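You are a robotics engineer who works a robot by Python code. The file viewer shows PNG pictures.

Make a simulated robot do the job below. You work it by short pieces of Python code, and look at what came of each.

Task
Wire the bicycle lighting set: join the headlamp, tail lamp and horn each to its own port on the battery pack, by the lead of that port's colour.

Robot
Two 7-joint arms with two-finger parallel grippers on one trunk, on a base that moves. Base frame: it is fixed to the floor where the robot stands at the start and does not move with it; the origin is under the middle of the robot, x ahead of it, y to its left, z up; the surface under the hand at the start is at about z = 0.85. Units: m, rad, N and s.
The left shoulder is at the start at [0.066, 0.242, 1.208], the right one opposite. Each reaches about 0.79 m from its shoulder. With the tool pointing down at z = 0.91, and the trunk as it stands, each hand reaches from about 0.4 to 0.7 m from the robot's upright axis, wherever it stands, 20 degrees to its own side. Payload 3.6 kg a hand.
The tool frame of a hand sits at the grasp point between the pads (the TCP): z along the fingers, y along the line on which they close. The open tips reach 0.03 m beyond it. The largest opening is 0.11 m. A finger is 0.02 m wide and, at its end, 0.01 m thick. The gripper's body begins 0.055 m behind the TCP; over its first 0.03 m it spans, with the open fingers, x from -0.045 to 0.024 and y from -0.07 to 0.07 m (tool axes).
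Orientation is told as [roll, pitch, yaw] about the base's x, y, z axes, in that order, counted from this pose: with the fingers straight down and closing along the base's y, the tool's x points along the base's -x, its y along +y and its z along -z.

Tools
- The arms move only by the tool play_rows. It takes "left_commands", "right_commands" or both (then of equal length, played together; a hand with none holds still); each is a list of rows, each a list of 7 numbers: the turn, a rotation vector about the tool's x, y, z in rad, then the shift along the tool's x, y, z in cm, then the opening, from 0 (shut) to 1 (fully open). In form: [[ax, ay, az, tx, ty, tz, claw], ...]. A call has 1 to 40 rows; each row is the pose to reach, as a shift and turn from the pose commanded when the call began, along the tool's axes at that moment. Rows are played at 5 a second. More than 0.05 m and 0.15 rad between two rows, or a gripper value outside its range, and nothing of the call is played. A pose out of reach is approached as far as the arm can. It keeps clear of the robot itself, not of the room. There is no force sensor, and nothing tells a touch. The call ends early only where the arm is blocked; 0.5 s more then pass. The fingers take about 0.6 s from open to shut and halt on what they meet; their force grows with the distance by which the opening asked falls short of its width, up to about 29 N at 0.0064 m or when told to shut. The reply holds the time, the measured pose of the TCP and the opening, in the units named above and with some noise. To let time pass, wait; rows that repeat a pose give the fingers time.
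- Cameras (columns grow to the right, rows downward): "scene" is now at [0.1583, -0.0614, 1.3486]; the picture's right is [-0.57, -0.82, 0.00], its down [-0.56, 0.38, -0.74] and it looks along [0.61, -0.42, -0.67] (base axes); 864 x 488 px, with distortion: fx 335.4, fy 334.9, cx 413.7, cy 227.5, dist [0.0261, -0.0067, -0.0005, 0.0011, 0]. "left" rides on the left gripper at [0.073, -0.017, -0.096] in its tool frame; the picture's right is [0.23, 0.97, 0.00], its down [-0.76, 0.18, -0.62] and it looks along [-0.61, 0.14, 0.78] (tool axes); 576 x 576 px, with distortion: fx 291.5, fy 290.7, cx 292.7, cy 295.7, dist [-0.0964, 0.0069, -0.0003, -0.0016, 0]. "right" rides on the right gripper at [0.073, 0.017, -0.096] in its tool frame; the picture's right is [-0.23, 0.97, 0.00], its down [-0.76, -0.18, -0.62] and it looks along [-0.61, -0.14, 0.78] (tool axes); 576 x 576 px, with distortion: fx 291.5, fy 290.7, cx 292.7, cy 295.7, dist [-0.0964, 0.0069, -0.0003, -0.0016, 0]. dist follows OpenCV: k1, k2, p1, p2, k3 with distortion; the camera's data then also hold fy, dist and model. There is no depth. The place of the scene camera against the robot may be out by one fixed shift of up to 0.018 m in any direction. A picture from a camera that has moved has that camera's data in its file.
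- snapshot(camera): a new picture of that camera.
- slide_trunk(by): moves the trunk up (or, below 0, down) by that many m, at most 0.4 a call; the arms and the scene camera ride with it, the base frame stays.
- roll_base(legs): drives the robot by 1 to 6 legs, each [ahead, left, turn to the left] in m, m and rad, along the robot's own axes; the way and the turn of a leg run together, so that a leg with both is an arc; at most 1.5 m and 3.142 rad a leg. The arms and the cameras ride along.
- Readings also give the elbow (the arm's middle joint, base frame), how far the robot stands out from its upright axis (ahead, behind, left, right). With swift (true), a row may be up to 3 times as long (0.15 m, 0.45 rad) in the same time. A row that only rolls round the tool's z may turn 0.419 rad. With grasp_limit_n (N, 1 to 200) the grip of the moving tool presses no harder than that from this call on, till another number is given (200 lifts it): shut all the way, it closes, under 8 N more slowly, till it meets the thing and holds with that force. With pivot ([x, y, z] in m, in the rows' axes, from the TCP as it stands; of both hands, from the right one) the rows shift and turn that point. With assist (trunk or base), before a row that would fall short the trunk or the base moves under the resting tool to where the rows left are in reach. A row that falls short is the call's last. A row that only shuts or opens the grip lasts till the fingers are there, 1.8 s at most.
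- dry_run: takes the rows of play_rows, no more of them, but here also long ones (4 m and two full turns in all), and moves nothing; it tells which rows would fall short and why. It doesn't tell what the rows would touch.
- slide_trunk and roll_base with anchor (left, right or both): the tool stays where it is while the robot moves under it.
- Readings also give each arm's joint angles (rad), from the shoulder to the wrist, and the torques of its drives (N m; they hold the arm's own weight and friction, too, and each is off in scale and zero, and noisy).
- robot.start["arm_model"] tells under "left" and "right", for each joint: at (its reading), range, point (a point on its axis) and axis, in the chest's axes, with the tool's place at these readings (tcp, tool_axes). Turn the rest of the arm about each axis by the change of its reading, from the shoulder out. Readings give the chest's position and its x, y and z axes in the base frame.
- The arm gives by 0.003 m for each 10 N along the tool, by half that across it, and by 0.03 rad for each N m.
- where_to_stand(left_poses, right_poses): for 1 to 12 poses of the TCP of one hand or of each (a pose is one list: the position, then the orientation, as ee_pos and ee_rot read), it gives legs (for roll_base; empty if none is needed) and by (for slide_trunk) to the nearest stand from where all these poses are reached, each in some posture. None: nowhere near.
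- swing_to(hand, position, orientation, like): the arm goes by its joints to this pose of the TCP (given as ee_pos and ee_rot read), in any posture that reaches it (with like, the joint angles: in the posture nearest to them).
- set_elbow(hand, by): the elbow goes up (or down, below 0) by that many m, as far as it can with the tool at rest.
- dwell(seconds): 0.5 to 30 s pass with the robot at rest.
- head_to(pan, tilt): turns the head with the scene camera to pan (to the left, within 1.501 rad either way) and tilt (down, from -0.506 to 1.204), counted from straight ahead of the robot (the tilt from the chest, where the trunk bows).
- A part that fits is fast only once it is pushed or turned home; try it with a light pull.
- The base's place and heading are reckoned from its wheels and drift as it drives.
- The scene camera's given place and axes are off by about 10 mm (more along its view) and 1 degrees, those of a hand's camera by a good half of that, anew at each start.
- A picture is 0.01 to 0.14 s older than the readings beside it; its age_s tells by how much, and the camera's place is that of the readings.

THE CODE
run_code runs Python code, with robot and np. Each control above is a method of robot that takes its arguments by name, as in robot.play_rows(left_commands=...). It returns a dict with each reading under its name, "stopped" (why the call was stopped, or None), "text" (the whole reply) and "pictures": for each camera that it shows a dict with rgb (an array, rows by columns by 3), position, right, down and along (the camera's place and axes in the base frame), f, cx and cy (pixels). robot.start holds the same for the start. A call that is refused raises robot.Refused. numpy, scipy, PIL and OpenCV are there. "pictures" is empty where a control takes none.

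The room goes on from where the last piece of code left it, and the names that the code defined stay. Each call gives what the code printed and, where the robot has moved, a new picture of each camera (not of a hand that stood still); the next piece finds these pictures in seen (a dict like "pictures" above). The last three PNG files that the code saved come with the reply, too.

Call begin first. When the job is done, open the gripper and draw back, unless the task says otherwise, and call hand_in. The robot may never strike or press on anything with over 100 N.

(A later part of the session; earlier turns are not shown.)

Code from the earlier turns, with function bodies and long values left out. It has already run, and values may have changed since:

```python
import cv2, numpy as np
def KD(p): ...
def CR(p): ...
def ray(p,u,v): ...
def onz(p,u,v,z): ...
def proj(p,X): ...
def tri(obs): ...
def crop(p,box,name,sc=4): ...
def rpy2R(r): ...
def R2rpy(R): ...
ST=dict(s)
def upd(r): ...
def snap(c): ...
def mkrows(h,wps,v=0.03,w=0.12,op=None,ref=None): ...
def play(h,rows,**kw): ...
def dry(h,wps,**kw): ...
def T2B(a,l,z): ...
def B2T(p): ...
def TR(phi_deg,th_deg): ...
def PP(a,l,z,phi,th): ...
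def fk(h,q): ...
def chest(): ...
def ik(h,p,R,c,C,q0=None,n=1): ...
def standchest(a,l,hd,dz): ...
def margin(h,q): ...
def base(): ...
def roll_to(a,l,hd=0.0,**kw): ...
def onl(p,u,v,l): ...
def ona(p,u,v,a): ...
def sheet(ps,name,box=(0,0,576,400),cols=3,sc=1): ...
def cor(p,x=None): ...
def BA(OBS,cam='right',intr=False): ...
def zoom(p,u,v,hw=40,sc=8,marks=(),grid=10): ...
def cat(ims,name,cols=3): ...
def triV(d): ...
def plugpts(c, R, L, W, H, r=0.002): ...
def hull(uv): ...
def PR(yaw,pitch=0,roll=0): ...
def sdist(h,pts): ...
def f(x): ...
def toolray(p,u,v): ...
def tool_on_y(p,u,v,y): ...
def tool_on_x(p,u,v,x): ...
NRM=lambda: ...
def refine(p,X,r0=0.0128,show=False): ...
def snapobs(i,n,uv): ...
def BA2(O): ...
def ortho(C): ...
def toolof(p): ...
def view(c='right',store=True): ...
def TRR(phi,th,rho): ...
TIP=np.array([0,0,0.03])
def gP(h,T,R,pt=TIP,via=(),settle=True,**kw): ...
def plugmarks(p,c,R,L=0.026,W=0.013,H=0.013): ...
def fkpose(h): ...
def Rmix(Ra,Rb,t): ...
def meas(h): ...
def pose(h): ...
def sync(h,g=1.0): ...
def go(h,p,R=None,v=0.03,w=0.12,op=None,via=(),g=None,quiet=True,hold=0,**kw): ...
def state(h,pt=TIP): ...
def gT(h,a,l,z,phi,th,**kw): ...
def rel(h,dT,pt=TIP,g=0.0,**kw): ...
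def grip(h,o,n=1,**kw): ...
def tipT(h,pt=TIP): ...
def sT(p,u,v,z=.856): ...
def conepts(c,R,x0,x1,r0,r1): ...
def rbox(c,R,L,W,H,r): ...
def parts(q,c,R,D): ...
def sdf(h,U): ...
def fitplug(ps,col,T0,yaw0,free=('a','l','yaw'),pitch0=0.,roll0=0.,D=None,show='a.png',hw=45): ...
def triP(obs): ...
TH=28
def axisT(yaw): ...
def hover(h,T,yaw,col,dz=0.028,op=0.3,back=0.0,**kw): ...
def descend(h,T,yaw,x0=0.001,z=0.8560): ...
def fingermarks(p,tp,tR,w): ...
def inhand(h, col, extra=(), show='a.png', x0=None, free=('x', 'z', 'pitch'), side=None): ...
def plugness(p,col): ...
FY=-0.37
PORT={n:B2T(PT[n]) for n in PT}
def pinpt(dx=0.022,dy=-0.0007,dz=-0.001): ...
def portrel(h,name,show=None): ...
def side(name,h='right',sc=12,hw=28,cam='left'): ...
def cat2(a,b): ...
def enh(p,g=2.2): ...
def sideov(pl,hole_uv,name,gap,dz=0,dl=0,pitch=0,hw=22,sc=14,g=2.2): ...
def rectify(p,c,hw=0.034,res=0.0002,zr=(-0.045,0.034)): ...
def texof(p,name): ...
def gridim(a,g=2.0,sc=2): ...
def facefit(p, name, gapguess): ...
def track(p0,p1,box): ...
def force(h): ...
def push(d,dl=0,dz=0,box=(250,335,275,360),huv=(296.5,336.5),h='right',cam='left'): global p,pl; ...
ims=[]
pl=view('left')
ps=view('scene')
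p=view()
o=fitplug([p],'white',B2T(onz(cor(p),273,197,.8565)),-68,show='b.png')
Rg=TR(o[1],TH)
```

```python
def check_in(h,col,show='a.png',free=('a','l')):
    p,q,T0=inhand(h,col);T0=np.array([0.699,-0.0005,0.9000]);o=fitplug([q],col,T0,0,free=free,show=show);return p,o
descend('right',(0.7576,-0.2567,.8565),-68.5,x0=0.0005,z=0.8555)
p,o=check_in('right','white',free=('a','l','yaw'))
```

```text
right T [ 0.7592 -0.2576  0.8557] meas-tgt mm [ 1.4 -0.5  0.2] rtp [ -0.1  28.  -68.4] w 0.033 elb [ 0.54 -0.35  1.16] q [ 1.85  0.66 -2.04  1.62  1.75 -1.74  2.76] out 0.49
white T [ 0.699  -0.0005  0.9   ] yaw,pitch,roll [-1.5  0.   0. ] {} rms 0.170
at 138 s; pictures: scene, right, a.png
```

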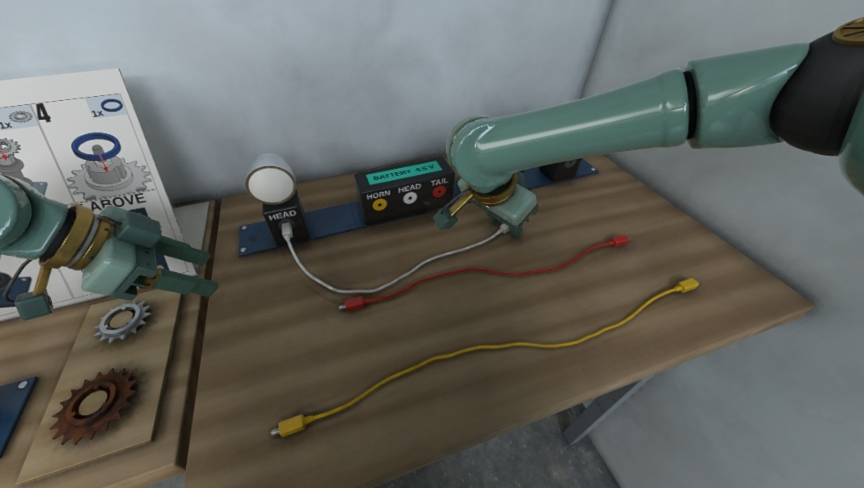

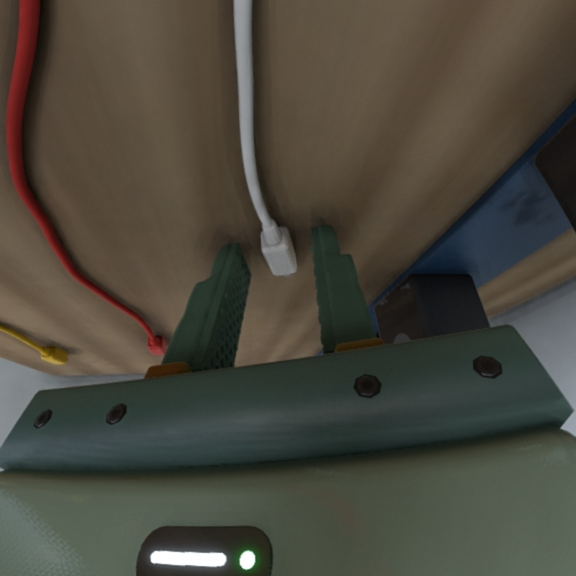

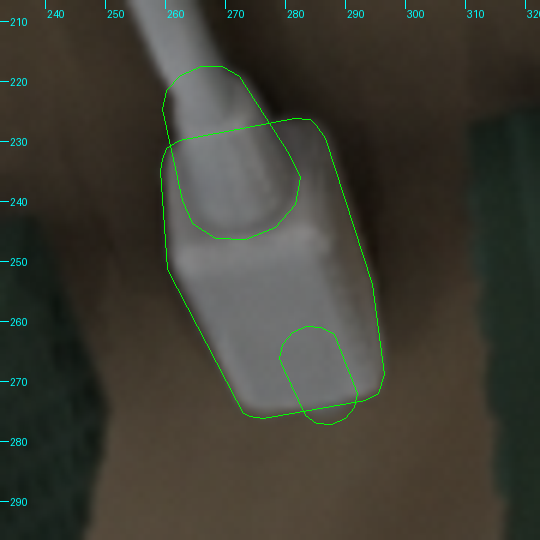

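```python
grip('right',0.0,grasp_limit_n=12); grip('right',0.0,grasp_limit_n=200)
pg0,o=check_in('right','white',free=('l','z'))
PIN=pinpt(dx=0.0215,dy=-0.0006,dz=0.0002)
rel('right',(0,0.005,0.04),v=0.015)
gP('right',(0.80,-0.17,0.94),TR(-25,TH),pt=PIN,v=0.015,w=0.08)
gP('right',PORT['white']+[-0.022,0,0.055],TR(FY,TH),pt=PIN,v=0.012,w=0.08,hold=2)
c1,z1=portrel('right','white');z1.save('b.png')
```

```text
width 0.0126
width 0.0122
white T [ 0.699  -0.0007  0.8996] yaw,pitch,roll [0. 0. 0.] {} rms 0.188
right T [ 0.758  -0.2528  0.8962] meas-tgt mm [ 0.2 -0.6  0.7] rtp [ -0.   28.1 -68.5] w 0.0122 elb [ 0.54 -0.36  1.19] q [ 1.94  0.67 -2.03  1.66  1.85 -1.81  2.78] out 0.491
right T [ 0.8018 -0.1692  0.9404] meas-tgt mm [1.8 0.8 0.4] rtp [  0.   27.9 -24.9] w 0.0122 elb [ 0.54 -0.36  1.19] q [ 1.95  0.67 -1.87  1.82  1.67 -1.64  2.13] out 0.484
right T [ 0.8217 -0.1056  0.9554] meas-tgt mm [ 1.6 -0.4  0.9] rtp [ 0.  28.  -0.5] w 0.0122 elb [ 0.54 -0.34  1.18] q [ 1.89  0.64 -1.75  1.77  1.64 -1.49  1.65] out 0.473
port seen [ 0.8421 -0.106   0.8984] rad 0.0125 inl 0.77 in cmd frame [ 0.8411 -0.1055  0.8986] uv [286.3 215.2]
at 146 s; pictures: scene, right, a.png, b.png
```

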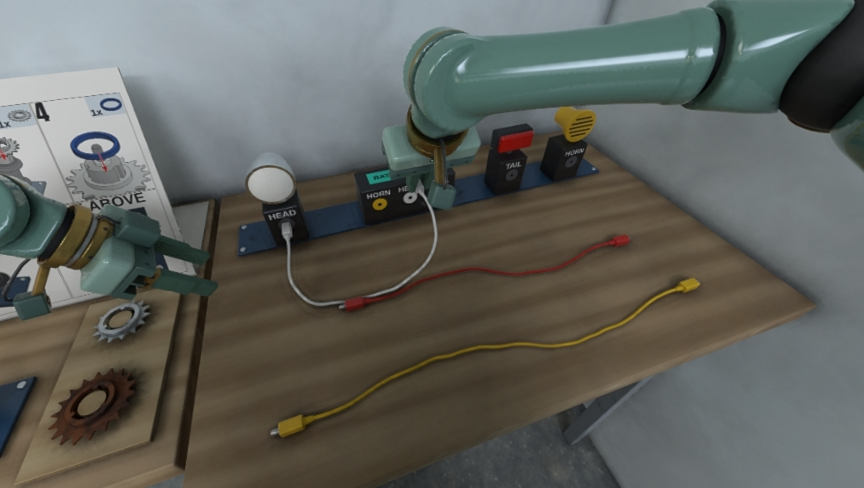

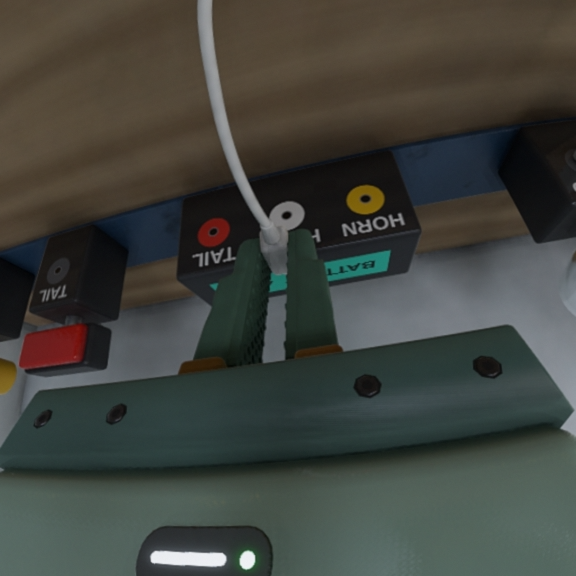

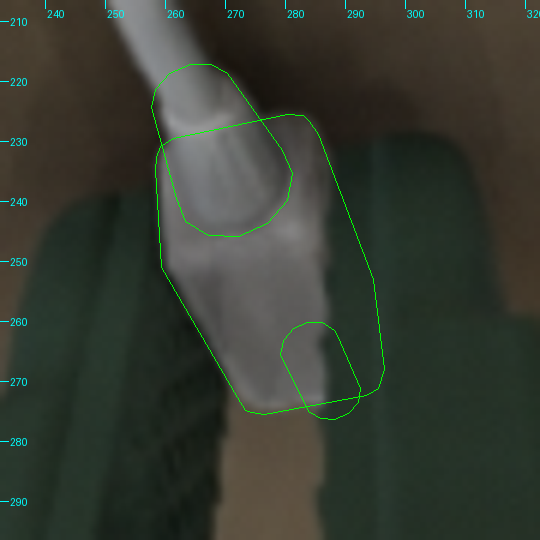

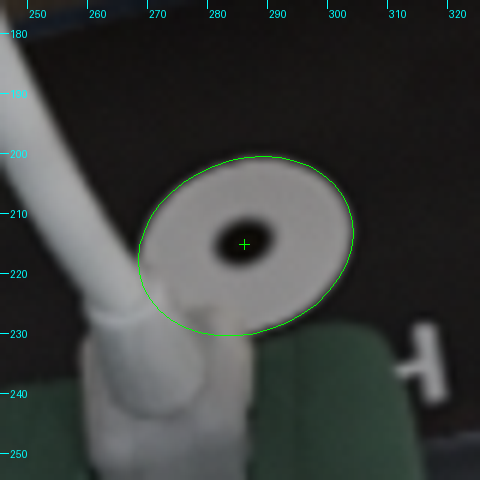

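```python
tg=np.array([0.8415,-0.1055,0.8987])
gP('right',tg+[-0.005,0,0],TR(FY,TH),pt=PIN,via=[(tg+[-0.015,0,0],TR(FY,TH))],v=0.008,g=0.0,hold=2)
gT('left',0.768,0.04,0.925,-74,35,op=0.5,v=0.02,via=[((0.74,0.22,0.98),TR(-76,35)),((0.74,0.06,0.98),TR(-74,35))])
pl,c,im=side('white');im.save('a.png')
p=view()
def relport(p,name,refs):
    # the hole's place relative to the pin, from other rings seen in the same picture
    for n in refs:
        c,uv,rad,inl=refine(p,T2B(*PORT[n]));d=B2T(c)-PORT[n];print(' ',n,'shift mm',(d*1e3).round(2),'rad %.2f inl %.2f'%(rad*1e3,inl),'hole-pin mm',((PORT[name]+d-B2T(p['tp']+p['tR']@PIN))*1e3).round(2))
relport(p,'white',('red','yellow'))
```

```text
right T [ 0.8364 -0.1064  0.8993] meas-tgt mm [-0.1 -0.9  0.6] rtp [-0.  28.  -0.6] w 0.0122 elb [ 0.55 -0.34  1.15] q [ 1.77  0.61 -1.77  1.68  1.49 -1.39  1.61] out 0.466
left T [0.7689 0.0387 0.9218] meas-tgt mm [ 0.9 -1.3 -3.2] rtp [  0.4  34.8 -74.2] w 0.0552 elb [0.58 0.39 1.13] q [ 1.67  0.36 -1.69  1.45  1.91 -0.96  0.  ] out 0.466
side: ring [ 0.8421 -0.1048  0.8975] inl 0.77 hole uv [297.  331.2] map uv [296.5 333.3] px/mm 1.04
  red shift mm [-0.01 -1.37 -0.27] rad 12.63 inl 0.73 hole-pin mm [ 6.33  0.24 -0.54]
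  yellow shift mm [-0.   -0.46 -0.06] rad 12.71 inl 1.00 hole-pin mm [ 6.33  1.15 -0.33]
at 153 s; pictures: scene, right, left, a.png
```

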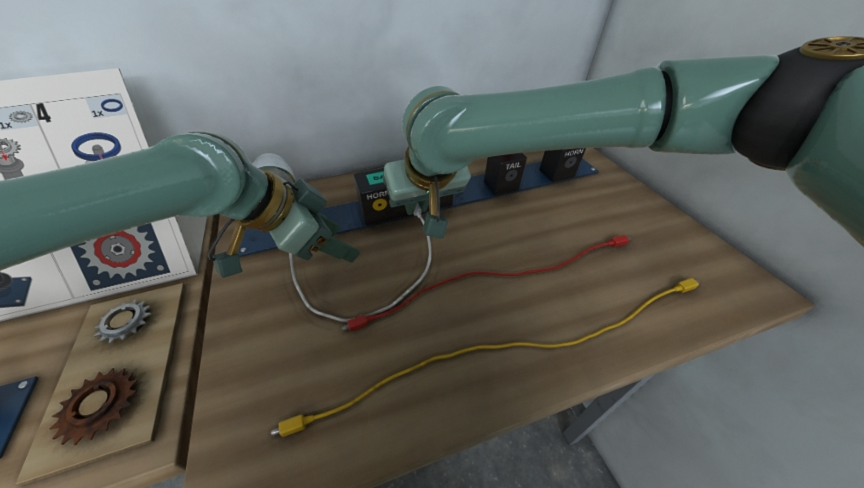

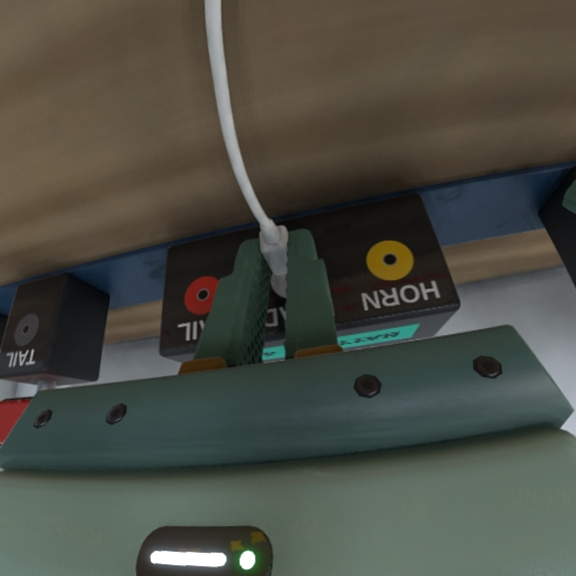

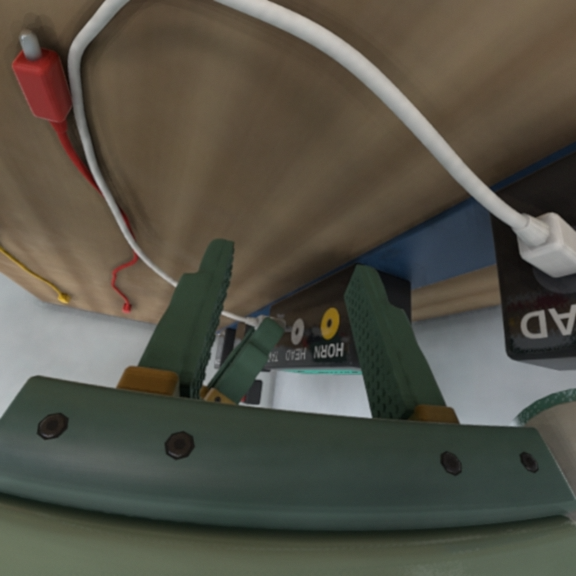

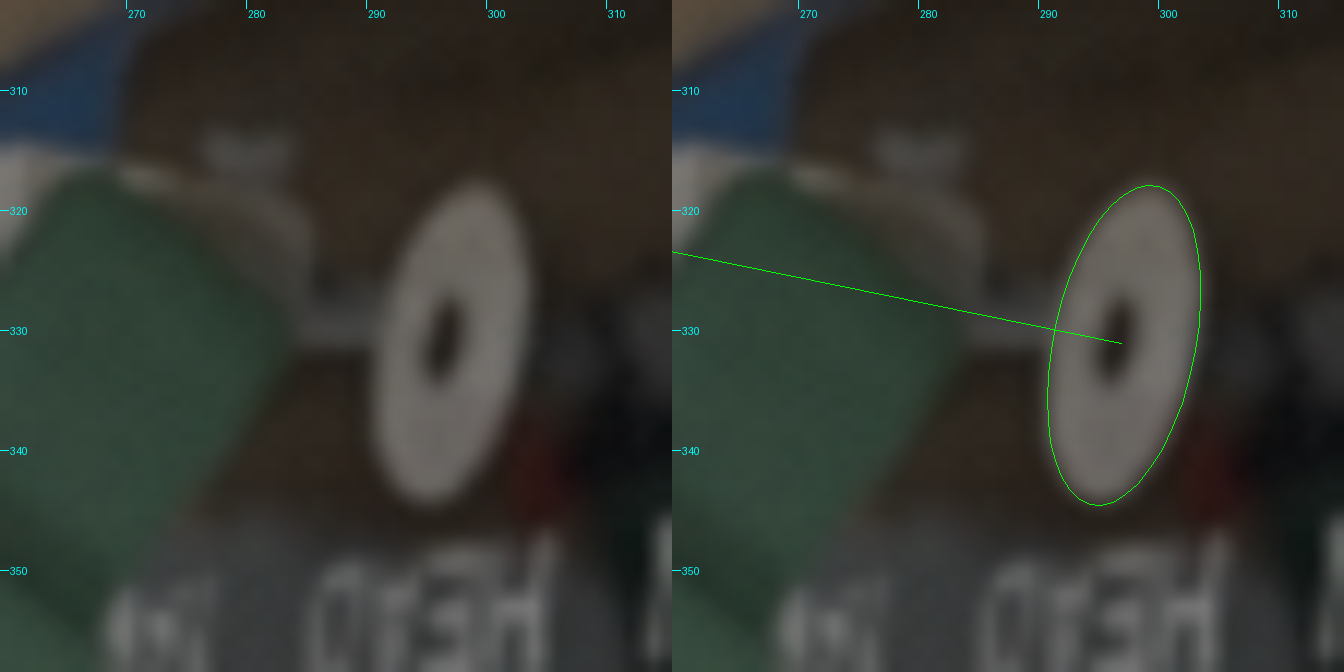

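```python
rel('right',(0.002,0.0008,-0.0001),pt=PIN,v=0.002,hold=2)
pl=view('left');p=view();relport(p,'white',('red','yellow'))
cat([zoom(enh(pl),296.7-14,331-3,22,14),sideov(pl,(296.7,331),'white',0.003)],'a.png')
```

```text
right T [ 0.8378 -0.1049  0.899 ] meas-tgt mm [-0.7 -0.2  0.4] rtp [-0.1 28.  -0.6] w 0.0122 elb [ 0.55 -0.33  1.15] q [ 1.76  0.6  -1.77  1.67  1.49 -1.39  1.6 ] out 0.464
  red shift mm [-0.01 -1.35 -0.77] rad 12.64 inl 0.83 hole-pin mm [ 4.67 -1.44 -0.01]
  yellow shift mm [-0.   -0.34 -0.82] rad 12.75 inl 1.00 hole-pin mm [ 4.67 -0.43 -0.05]
at 154 s; pictures: scene, a.png
```

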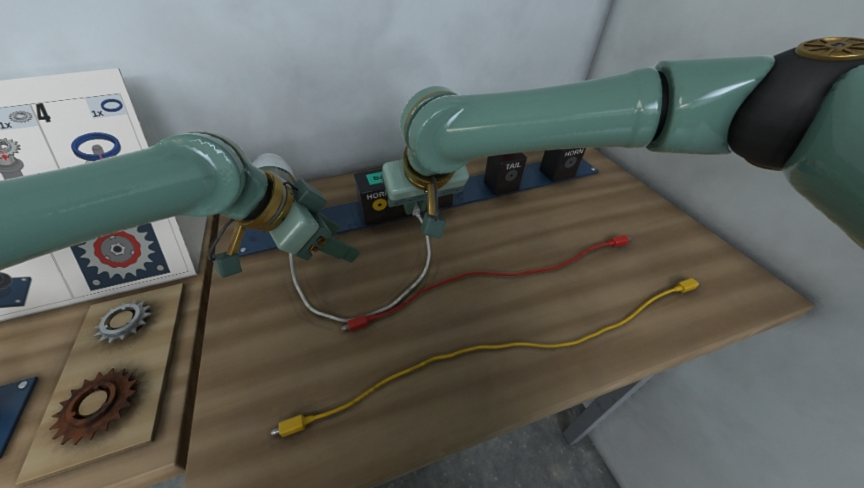

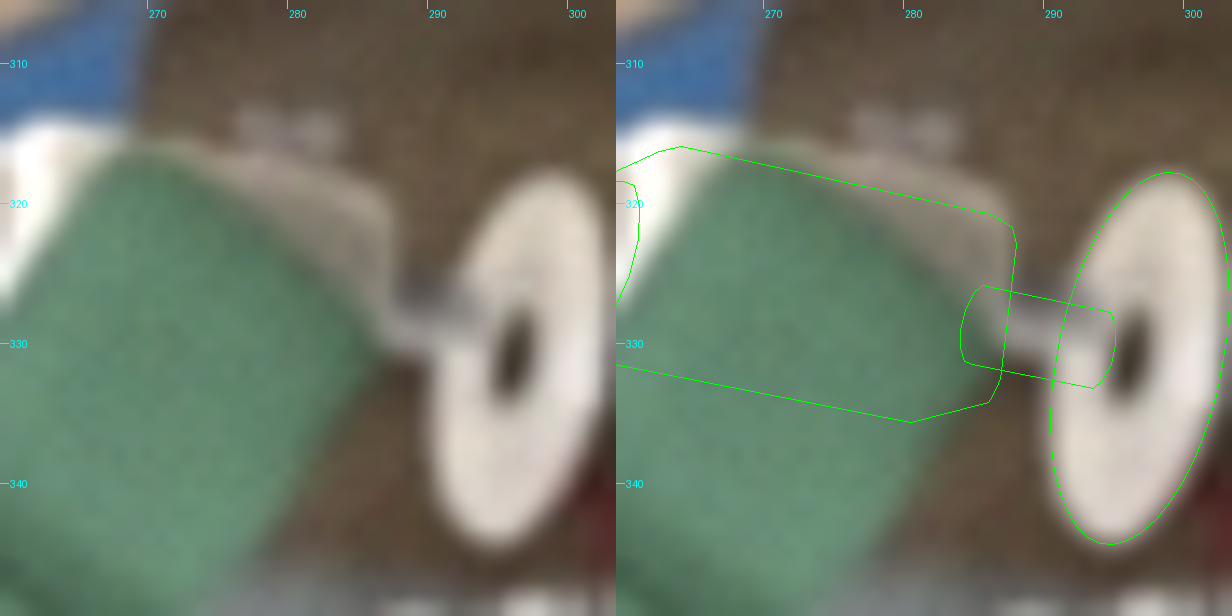

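```python
rel('right',(0.001,-0.0003,0.0007),pt=PIN,v=0.002,hold=2)
pl=view('left');p=view();relport(p,'white',('red','yellow'))
cat([zoom(enh(pl),296.7-14,331-3,22,14),sideov(pl,(296.5,330.8),'white',0.002)],'a.png')
```

```text
right T [ 0.8382 -0.1046  0.8999] meas-tgt mm [-1.3  0.4  0.6] rtp [-0.1 28.  -0.6] w 0.0122 elb [ 0.55 -0.33  1.15] q [ 1.76  0.6  -1.77  1.67  1.49 -1.39  1.6 ] out 0.464
  red shift mm [-0.   -0.56 -1.43] rad 12.60 inl 0.83 hole-pin mm [ 3.75 -1.15 -1.44]
  yellow shift mm [ 0.    0.28 -1.46] rad 12.70 inl 1.00 hole-pin mm [ 3.76 -0.32 -1.46]
at 154 s; pictures: scene, a.png
```

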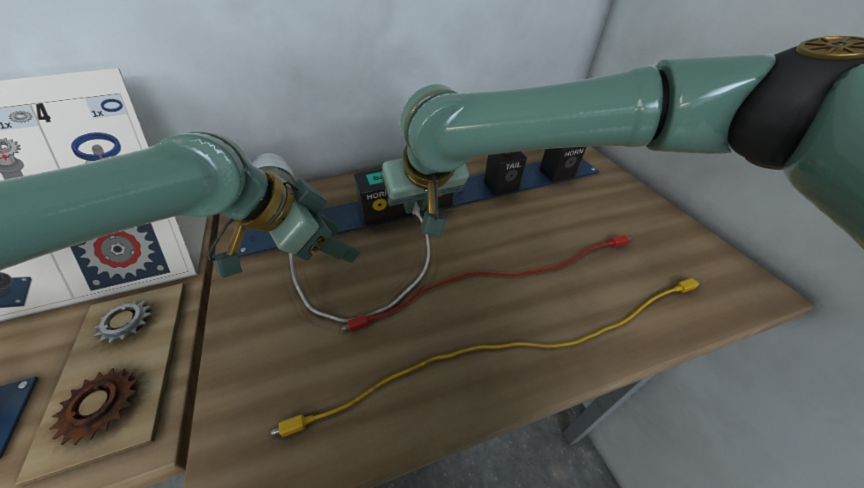

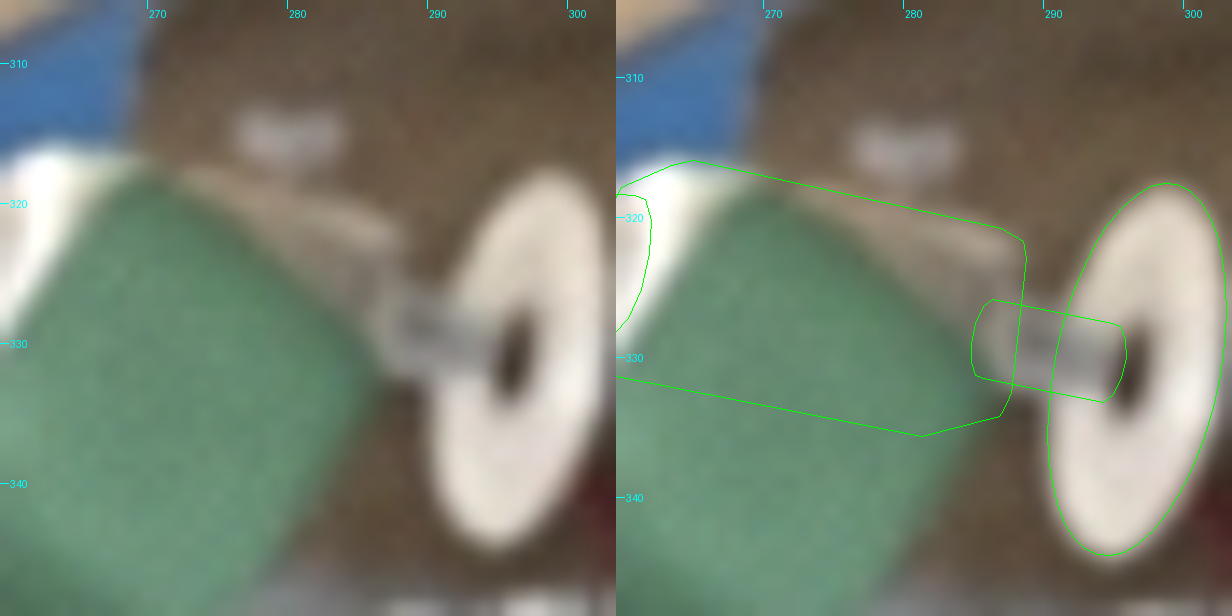

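```python
pl0=pl;pr0=p;J,t0_=force('right');ims=[]
kw=dict(box=(250,328,275,352),huv=(296.5,330.8))
push(0.0035,dl=-0.0002,**kw);push(0.003,**kw);push(0.003,**kw)
cat(ims,'a.png')
```

```text
right T [ 0.8418 -0.1049  0.8998] meas-tgt mm [-1.2  0.3  0.5] rtp [-0.  28.  -0.6] w 0.0122 elb [ 0.55 -0.33  1.15] q [ 1.76  0.6  -1.76  1.65  1.5  -1.38  1.59] out 0.463
   finger shift px (array([3.4, 1. ]), 0.97) plug in hand px (array([0., 0.]), 1.0) F est [-0.5 -1.4  0.1]
right T [ 0.8431 -0.1053  0.8999] meas-tgt mm [-2.9 -0.1  0.6] rtp [-0.1 27.7 -0.6] w 0.0122 elb [ 0.55 -0.33  1.15] q [ 1.76  0.59 -1.76  1.64  1.5  -1.38  1.58] out 0.461
   finger shift px (array([5.2, 1.4]), 0.93) plug in hand px (array([0., 0.]), 1.0) F est [ 2.  -1.   1.9]
right T [ 0.8446 -0.1049  0.9003] meas-tgt mm [-4.4  0.3  1. ] rtp [-0.1 27.5 -0.5] w 0.0122 elb [ 0.55 -0.33  1.15] q [ 1.76  0.58 -1.76  1.62  1.51 -1.38  1.56] out 0.46
   finger shift px (array([7.8, 1.6]), 0.96) plug in hand px (array([0., 0.]), 1.0) F est [8.8 1.  0.6]
at 158 s; pictures: scene, right, a.png
```

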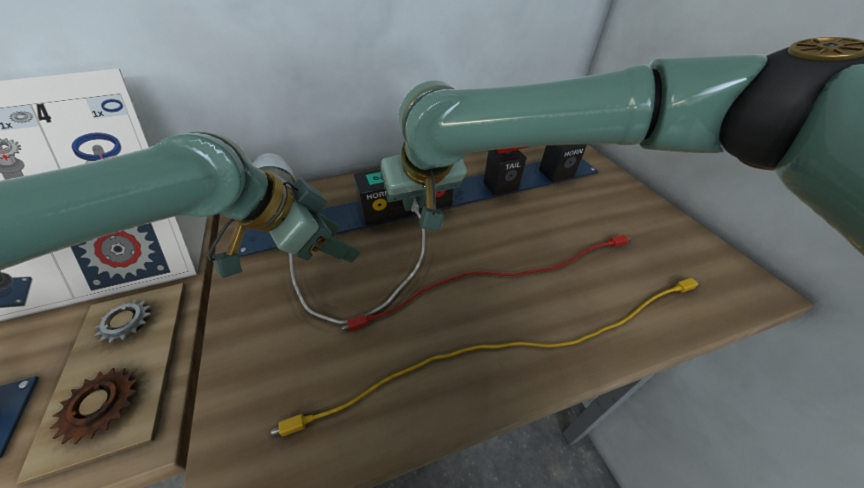

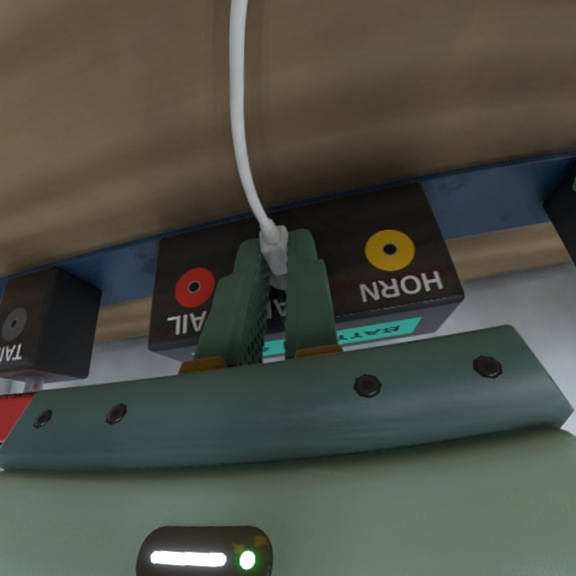

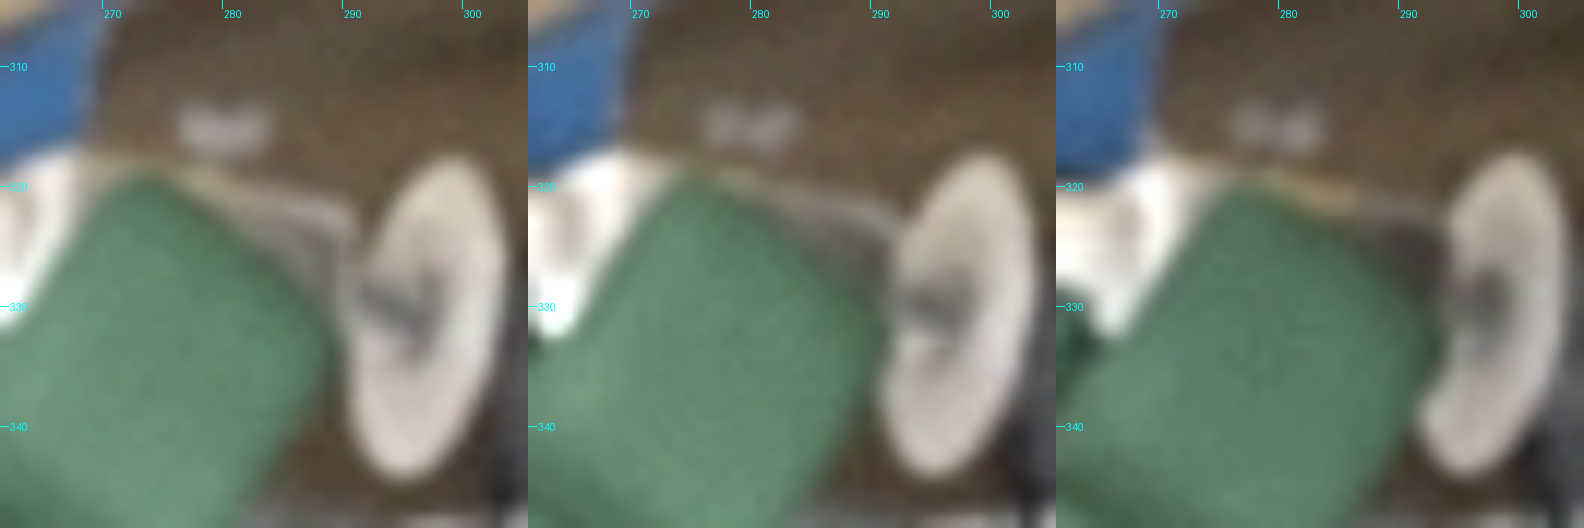

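```python
ims=[]
push(0.003,**kw);push(0.0025,**kw);push(0.002,**kw);push(0.0015,**kw)
cat(ims,'a.png',4)
```

```text
right T [ 0.8469 -0.1052  0.9   ] meas-tgt mm [-5.1  0.   0.7] rtp [-0.1 27.4 -0.5] w 0.0122 elb [ 0.55 -0.33  1.14] q [ 1.76  0.58 -1.76  1.61  1.52 -1.38  1.56] out 0.459
   finger shift px (array([9.4, 1.6]), 0.94) plug in hand px (array([0., 0.]), 1.0) F est [11.5  0.1 -1.2]
right T [ 0.8505 -0.1057  0.9003] meas-tgt mm [-4.  -0.4  1. ] rtp [-0.  27.6 -0.6] w 0.0122 elb [ 0.55 -0.33  1.15] q [ 1.75  0.58 -1.75  1.6   1.51 -1.38  1.55] out 0.458
   finger shift px (array([12.6,  2.4]), 0.94) plug in hand px (array([-0.2,  0. ]), 0.99) F est [ 8.9  0.2 -1.1]
right T [ 0.851  -0.1056  0.9002] meas-tgt mm [-5.5 -0.3  0.9] rtp [-0.1 27.5 -0.5] w 0.0122 elb [ 0.55 -0.33  1.15] q [ 1.75  0.57 -1.75  1.59  1.52 -1.38  1.54] out 0.457
   finger shift px (array([13.8,  2.4]), 0.88) plug in hand px (array([-0.2,  0. ]), 1.0) F est [12.2  1.7 -0.7]
right T [ 0.8511 -0.1054  0.9002] meas-tgt mm [-6.9 -0.1  0.9] rtp [-0.2 27.3 -0.5] w 0.0122 elb [ 0.56 -0.33  1.15] q [ 1.75  0.57 -1.75  1.59  1.52 -1.38  1.54] out 0.457
   finger shift px (array([14. ,  2.2]), 0.88) plug in hand px (array([-0.2,  0. ]), 1.0) F est [14.7  1.5 -0.9]
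at 163 s; pictures: scene, right
```

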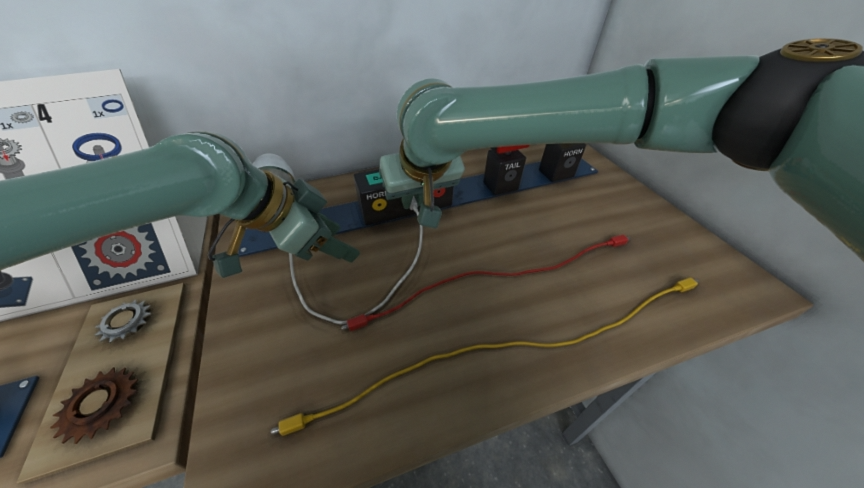

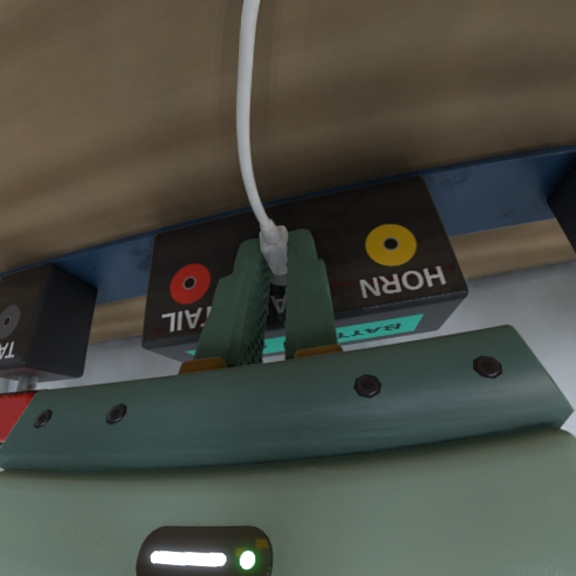

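```python
push(-0.006,**kw);push(-0.0022,**kw);push(0.0025,**kw)
def release(h='right'):
    grip(h,0.28);t=tipT(h)
    gP(h,t+[-0.03,0,0.055],TR(FY,TH),via=[(t+[-0.006,0,0.012],TR(FY,TH))],v=0.01)
release()
pl=view('left')
cat([zoom(enh(pl,1.6),296.7-14,331-3,26,10),sideov(pl,(296.5,330.8),'white',-0.009,hw=26,sc=10,g=1.6)],'a.png')
gT('left',0.66,0.16,1.03,-60,25,op=0.5,v=0.02,via=[((0.75,0.05,0.99),TR(-74,35))])
gP('right',(0.70,-0.20,0.99),TR(0,10),op=0.3)
p=view();ps=view('scene')
```

```text
right T [ 0.8517 -0.1052  0.9005] meas-tgt mm [-0.3  0.   1.2] rtp [-0.  27.9 -0.5] w 0.0122 elb [ 0.55 -0.33  1.15] q [ 1.75  0.58 -1.75  1.61  1.5  -1.37  1.55] out 0.459
   finger shift px (array([12.4,  2.6]), 0.92) plug in hand px (array([-0.2,  0. ]), 0.99) F est [ 4.4 -0.9 -1.2]
right T [ 0.8508 -0.1059  0.9   ] meas-tgt mm [ 1.  -0.6  0.7] rtp [-0.1 28.3 -0.6] w 0.0122 elb [ 0.55 -0.33  1.15] q [ 1.75  0.58 -1.75  1.62  1.49 -1.37  1.56] out 0.46
   finger shift px (array([11.6,  2.8]), 0.93) plug in hand px (array([-0.2,  0. ]), 0.99) F est [-6.1 -1.7 -0.2]
right T [ 0.8513 -0.1054  0.9002] meas-tgt mm [-1.  -0.1  0.9] rtp [-0.1 28.  -0.7] w 0.0122 elb [ 0.55 -0.33  1.15] q [ 1.75  0.58 -1.75  1.61  1.5  -1.38  1.56] out 0.458
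   finger shift px (array([12.8,  2.6]), 0.91) plug in hand px (array([-0.2,  0. ]), 0.99) F est [ 2.   1.1 -1.4]
width 0.031
right T [ 0.7997 -0.1053  0.9558] meas-tgt mm [-1.1 -0.7  1.7] rtp [-0.1 28.1 -0.1] w 0.031 elb [ 0.54 -0.35  1.18] q [ 1.89  0.64 -1.76  1.77  1.63 -1.48  1.64] out 0.474
left T [0.6599 0.1599 1.0311] meas-tgt mm [-0.1 -0.1  1.1] rtp [ -0.1  25.1 -60.1] w 0.0552 elb [0.52 0.5  1.23] q [ 2.13  0.77 -1.82  2.11  2.02 -1.21  0.62] out 0.474
right T [ 0.6991 -0.1983  0.9888] meas-tgt mm [-0.9  1.7 -1.2] rtp [ 0.1 10.5 -0.1] w 0.0327 elb [ 0.47 -0.42  1.21] q [ 2.07  0.96 -1.78  1.95  2.14 -1.74  1.51] out 0.549
at 173 s; pictures: scene, right, left, a.png
```

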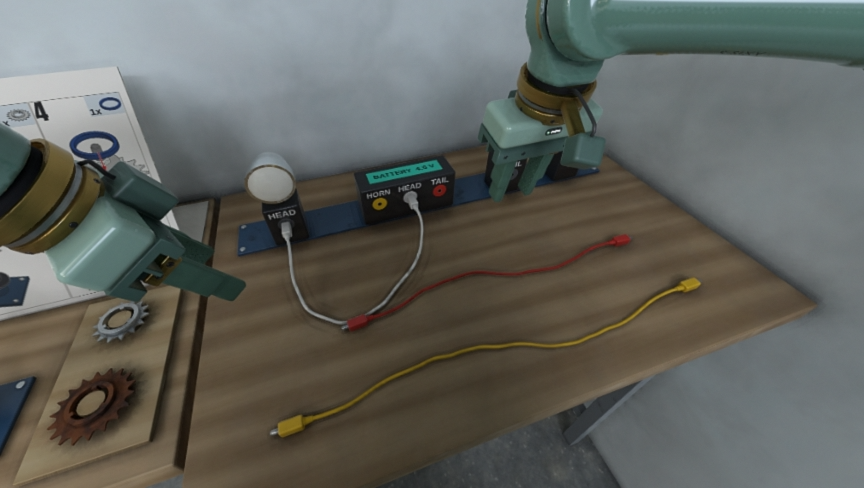

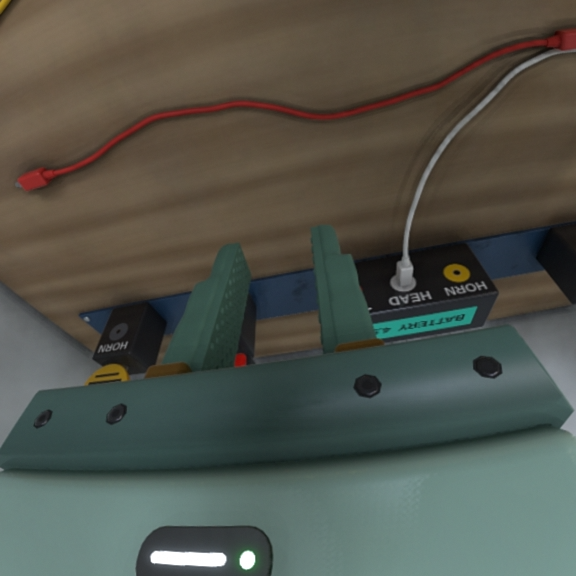

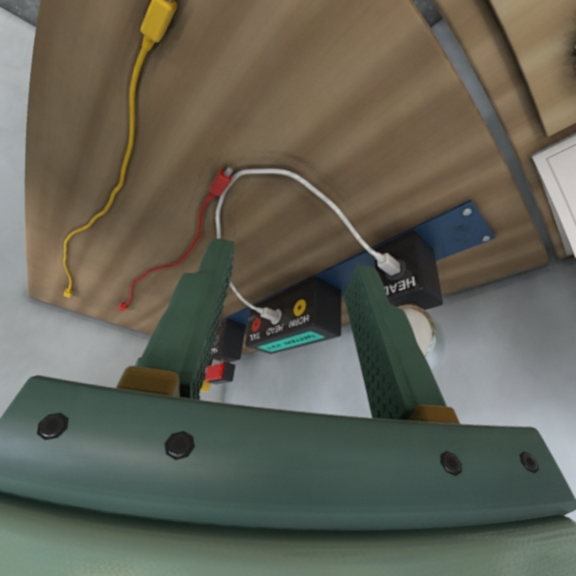

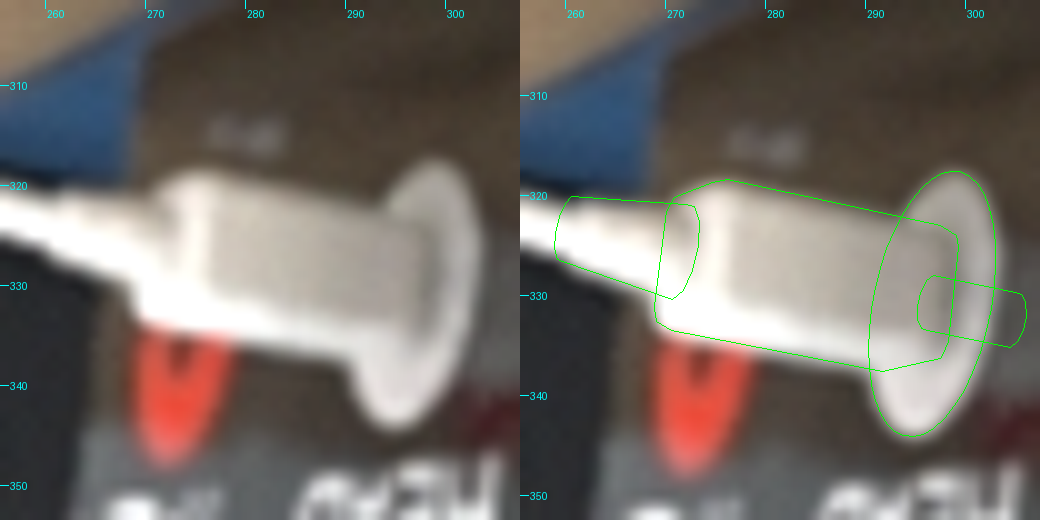

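```python
o=fitplug([p],'red',B2T(onz(cor(p),33,179,.8565)),-85,show='b.png')
Rg=TR(o[1],TH)
dry('right',[(T2B(*o[0])+[0,0,.08]-Rg@TIP,Rg),(T2B(*o[0])-Rg@TIP,Rg)])
c_,C_=chest()
e,q,el=ik('right',T2B(*o[0])-Rg@TIP,Rg,c_,C_,np.array(ST['right_joint angles']))[0];print(e,q,B2T(el))
```

```text
red T [ 0.6659 -0.4117  0.8565] yaw,pitch,roll [-92.9   0.    0. ] {} rms 0.088
every row is in reach
2.4558803858552386e-05 [ 1.9265  1.0888 -2.1159  1.7698  1.7783 -1.821   2.9282] [ 0.4418 -0.4456  1.1624]
at 173 s; pictures: scene, b.png
```

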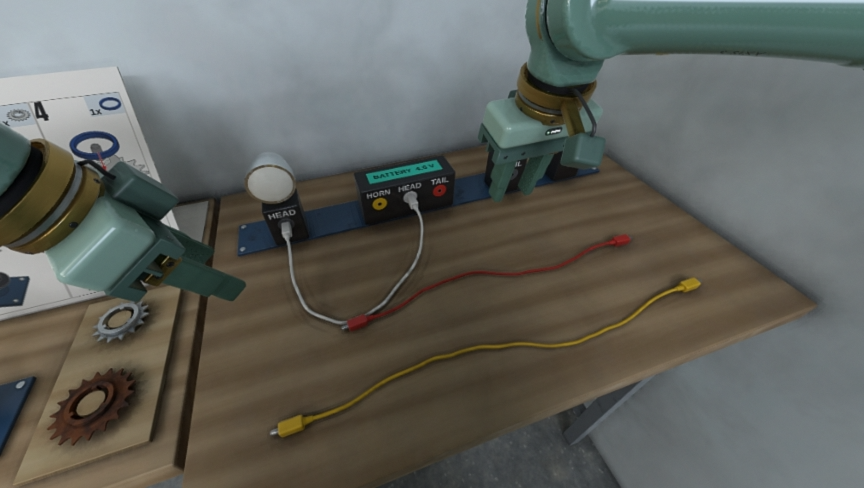

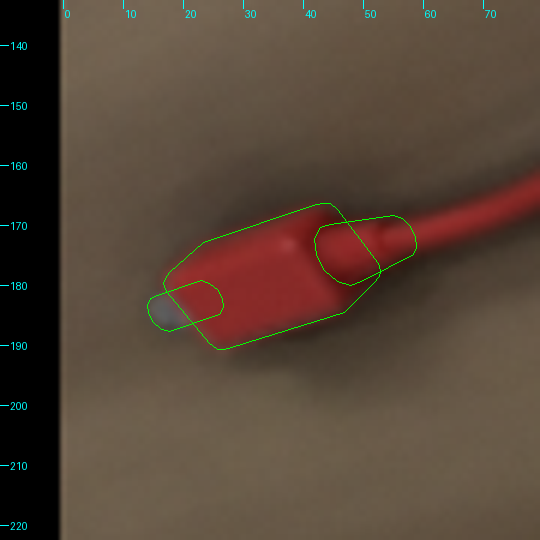

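```python
gP('right',(0.68,-0.36,0.95),TR(-55,22),op=0.3)
Tp,yp,Tc=hover('right',o[0],o[1],'red',v=0.02,w=0.09)
```

```text
right T [ 0.6793 -0.3598  0.9491] meas-tgt mm [-0.7  0.2 -0.9] rtp [  0.1  21.7 -55.3] w 0.0327 elb [ 0.4  -0.47  1.19] q [ 2.11  1.23 -1.98  2.    1.85 -1.83  2.32] out 0.598
right T [ 0.6648 -0.412   0.8832] meas-tgt mm [-1.  -0.3 -1.3] rtp [ -0.   28.2 -92.8] w 0.0327 elb [ 0.44 -0.45  1.17] q [ 1.99  1.1  -2.12  1.8   1.84 -1.9   2.94] out 0.583
red T [ 0.6663 -0.4122  0.8565] yaw,pitch,roll [-94.7   0.    0. ] {} rms 0.194
  in cmd frame [ 0.6665 -0.411   0.858 ] dz of picture pose vs cmd -0.0015
at 178 s; pictures: scene, right, a.png
```

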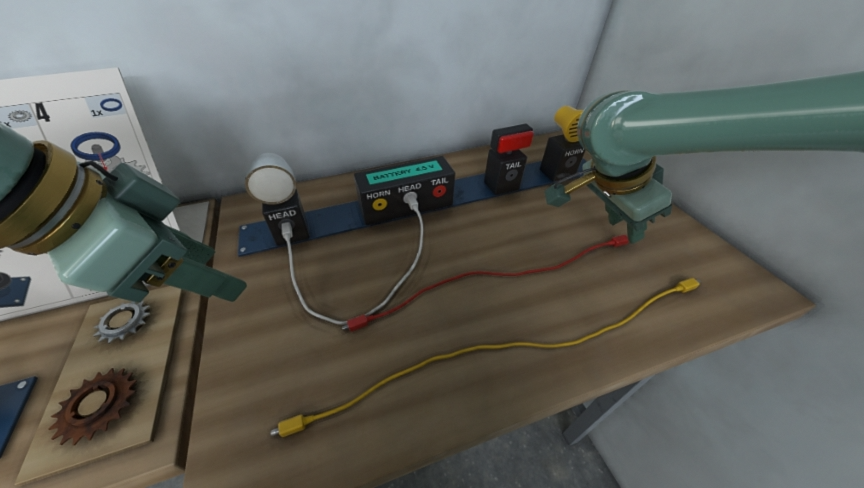

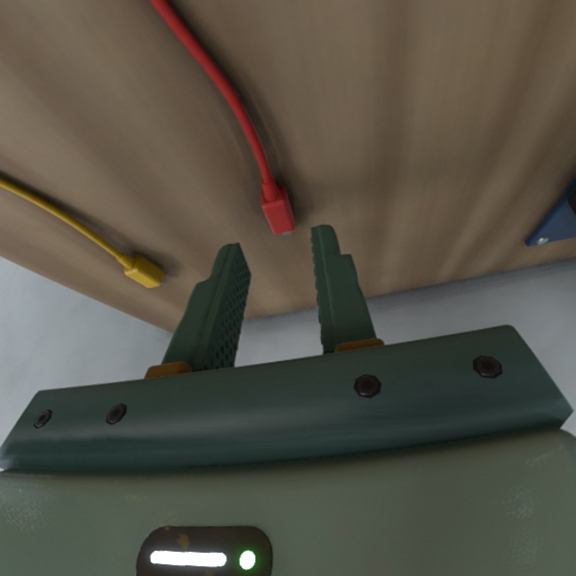

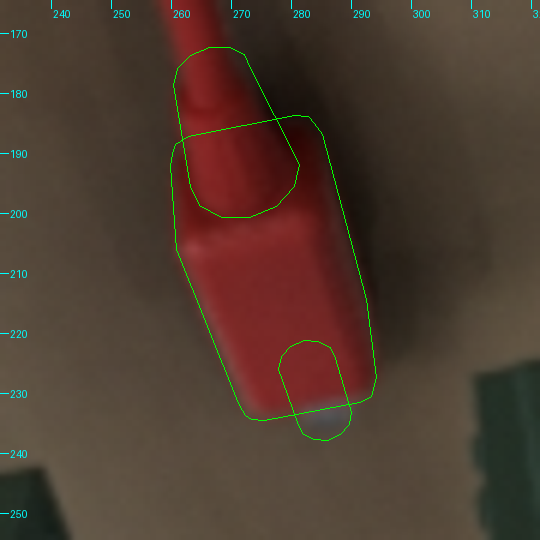

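```python
descend('right',(0.6665,-0.4122,.8565),-93,x0=0.0005,z=0.8558)
p,o=check_in('right','red',free=('a','l','yaw'))
```

```text
right T [ 0.6673 -0.4131  0.8571] meas-tgt mm [ 0.8 -0.4  1.3] rtp [ -0.   28.2 -92.8] w 0.0327 elb [ 0.44 -0.45  1.16] q [ 1.92  1.08 -2.12  1.77  1.78 -1.82  2.93] out 0.58
red T [ 0.6985 -0.0001  0.9   ] yaw,pitch,roll [-1.6  0.   0. ] {} rms 0.230
at 179 s; pictures: scene, right, a.png
```

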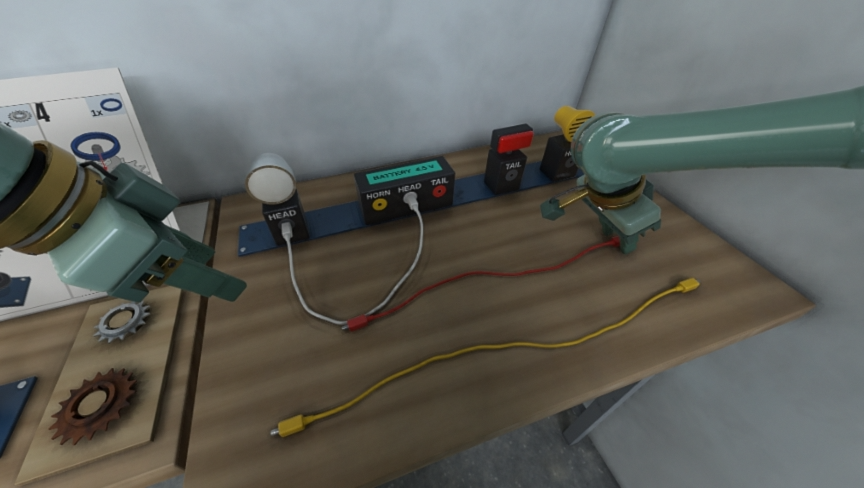

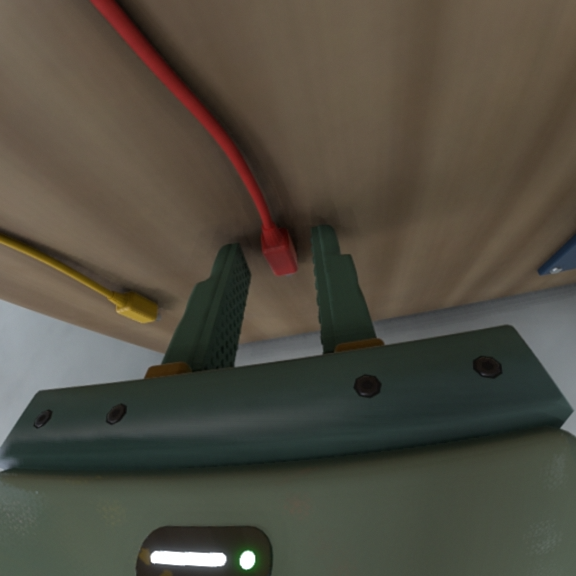

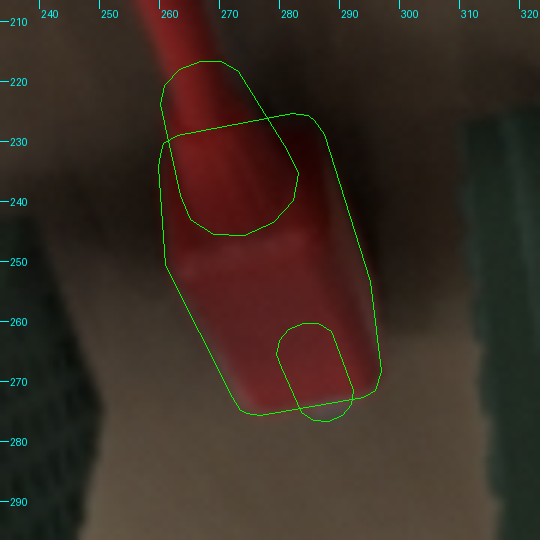

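```python
grip('right',0.0,grasp_limit_n=12); grip('right',0.0,grasp_limit_n=200)
pg0,o=check_in('right','red',free=('l','z'))
gP('right',(0.655,-0.43,1.05),TR(-70,TH),via=[((0.666,-0.415,0.89),TR(-88,TH))],v=0.015,w=0.08)
ps=view('scene')
```

```text
width 0.0123
width 0.0119
red T [ 0.699  -0.      0.8992] yaw,pitch,roll [0. 0. 0.] {} rms 0.215
right T [ 0.6562 -0.4286  1.05  ] meas-tgt mm [ 1.2  1.4 -0. ] rtp [ -0.1  28.3 -69.9] w 0.0119 elb [ 0.37 -0.47  1.2 ] q [ 2.36  1.3  -1.97  1.95  2.12 -2.27  2.58] out 0.604
at 185 s; pictures: scene, right, a.png
```

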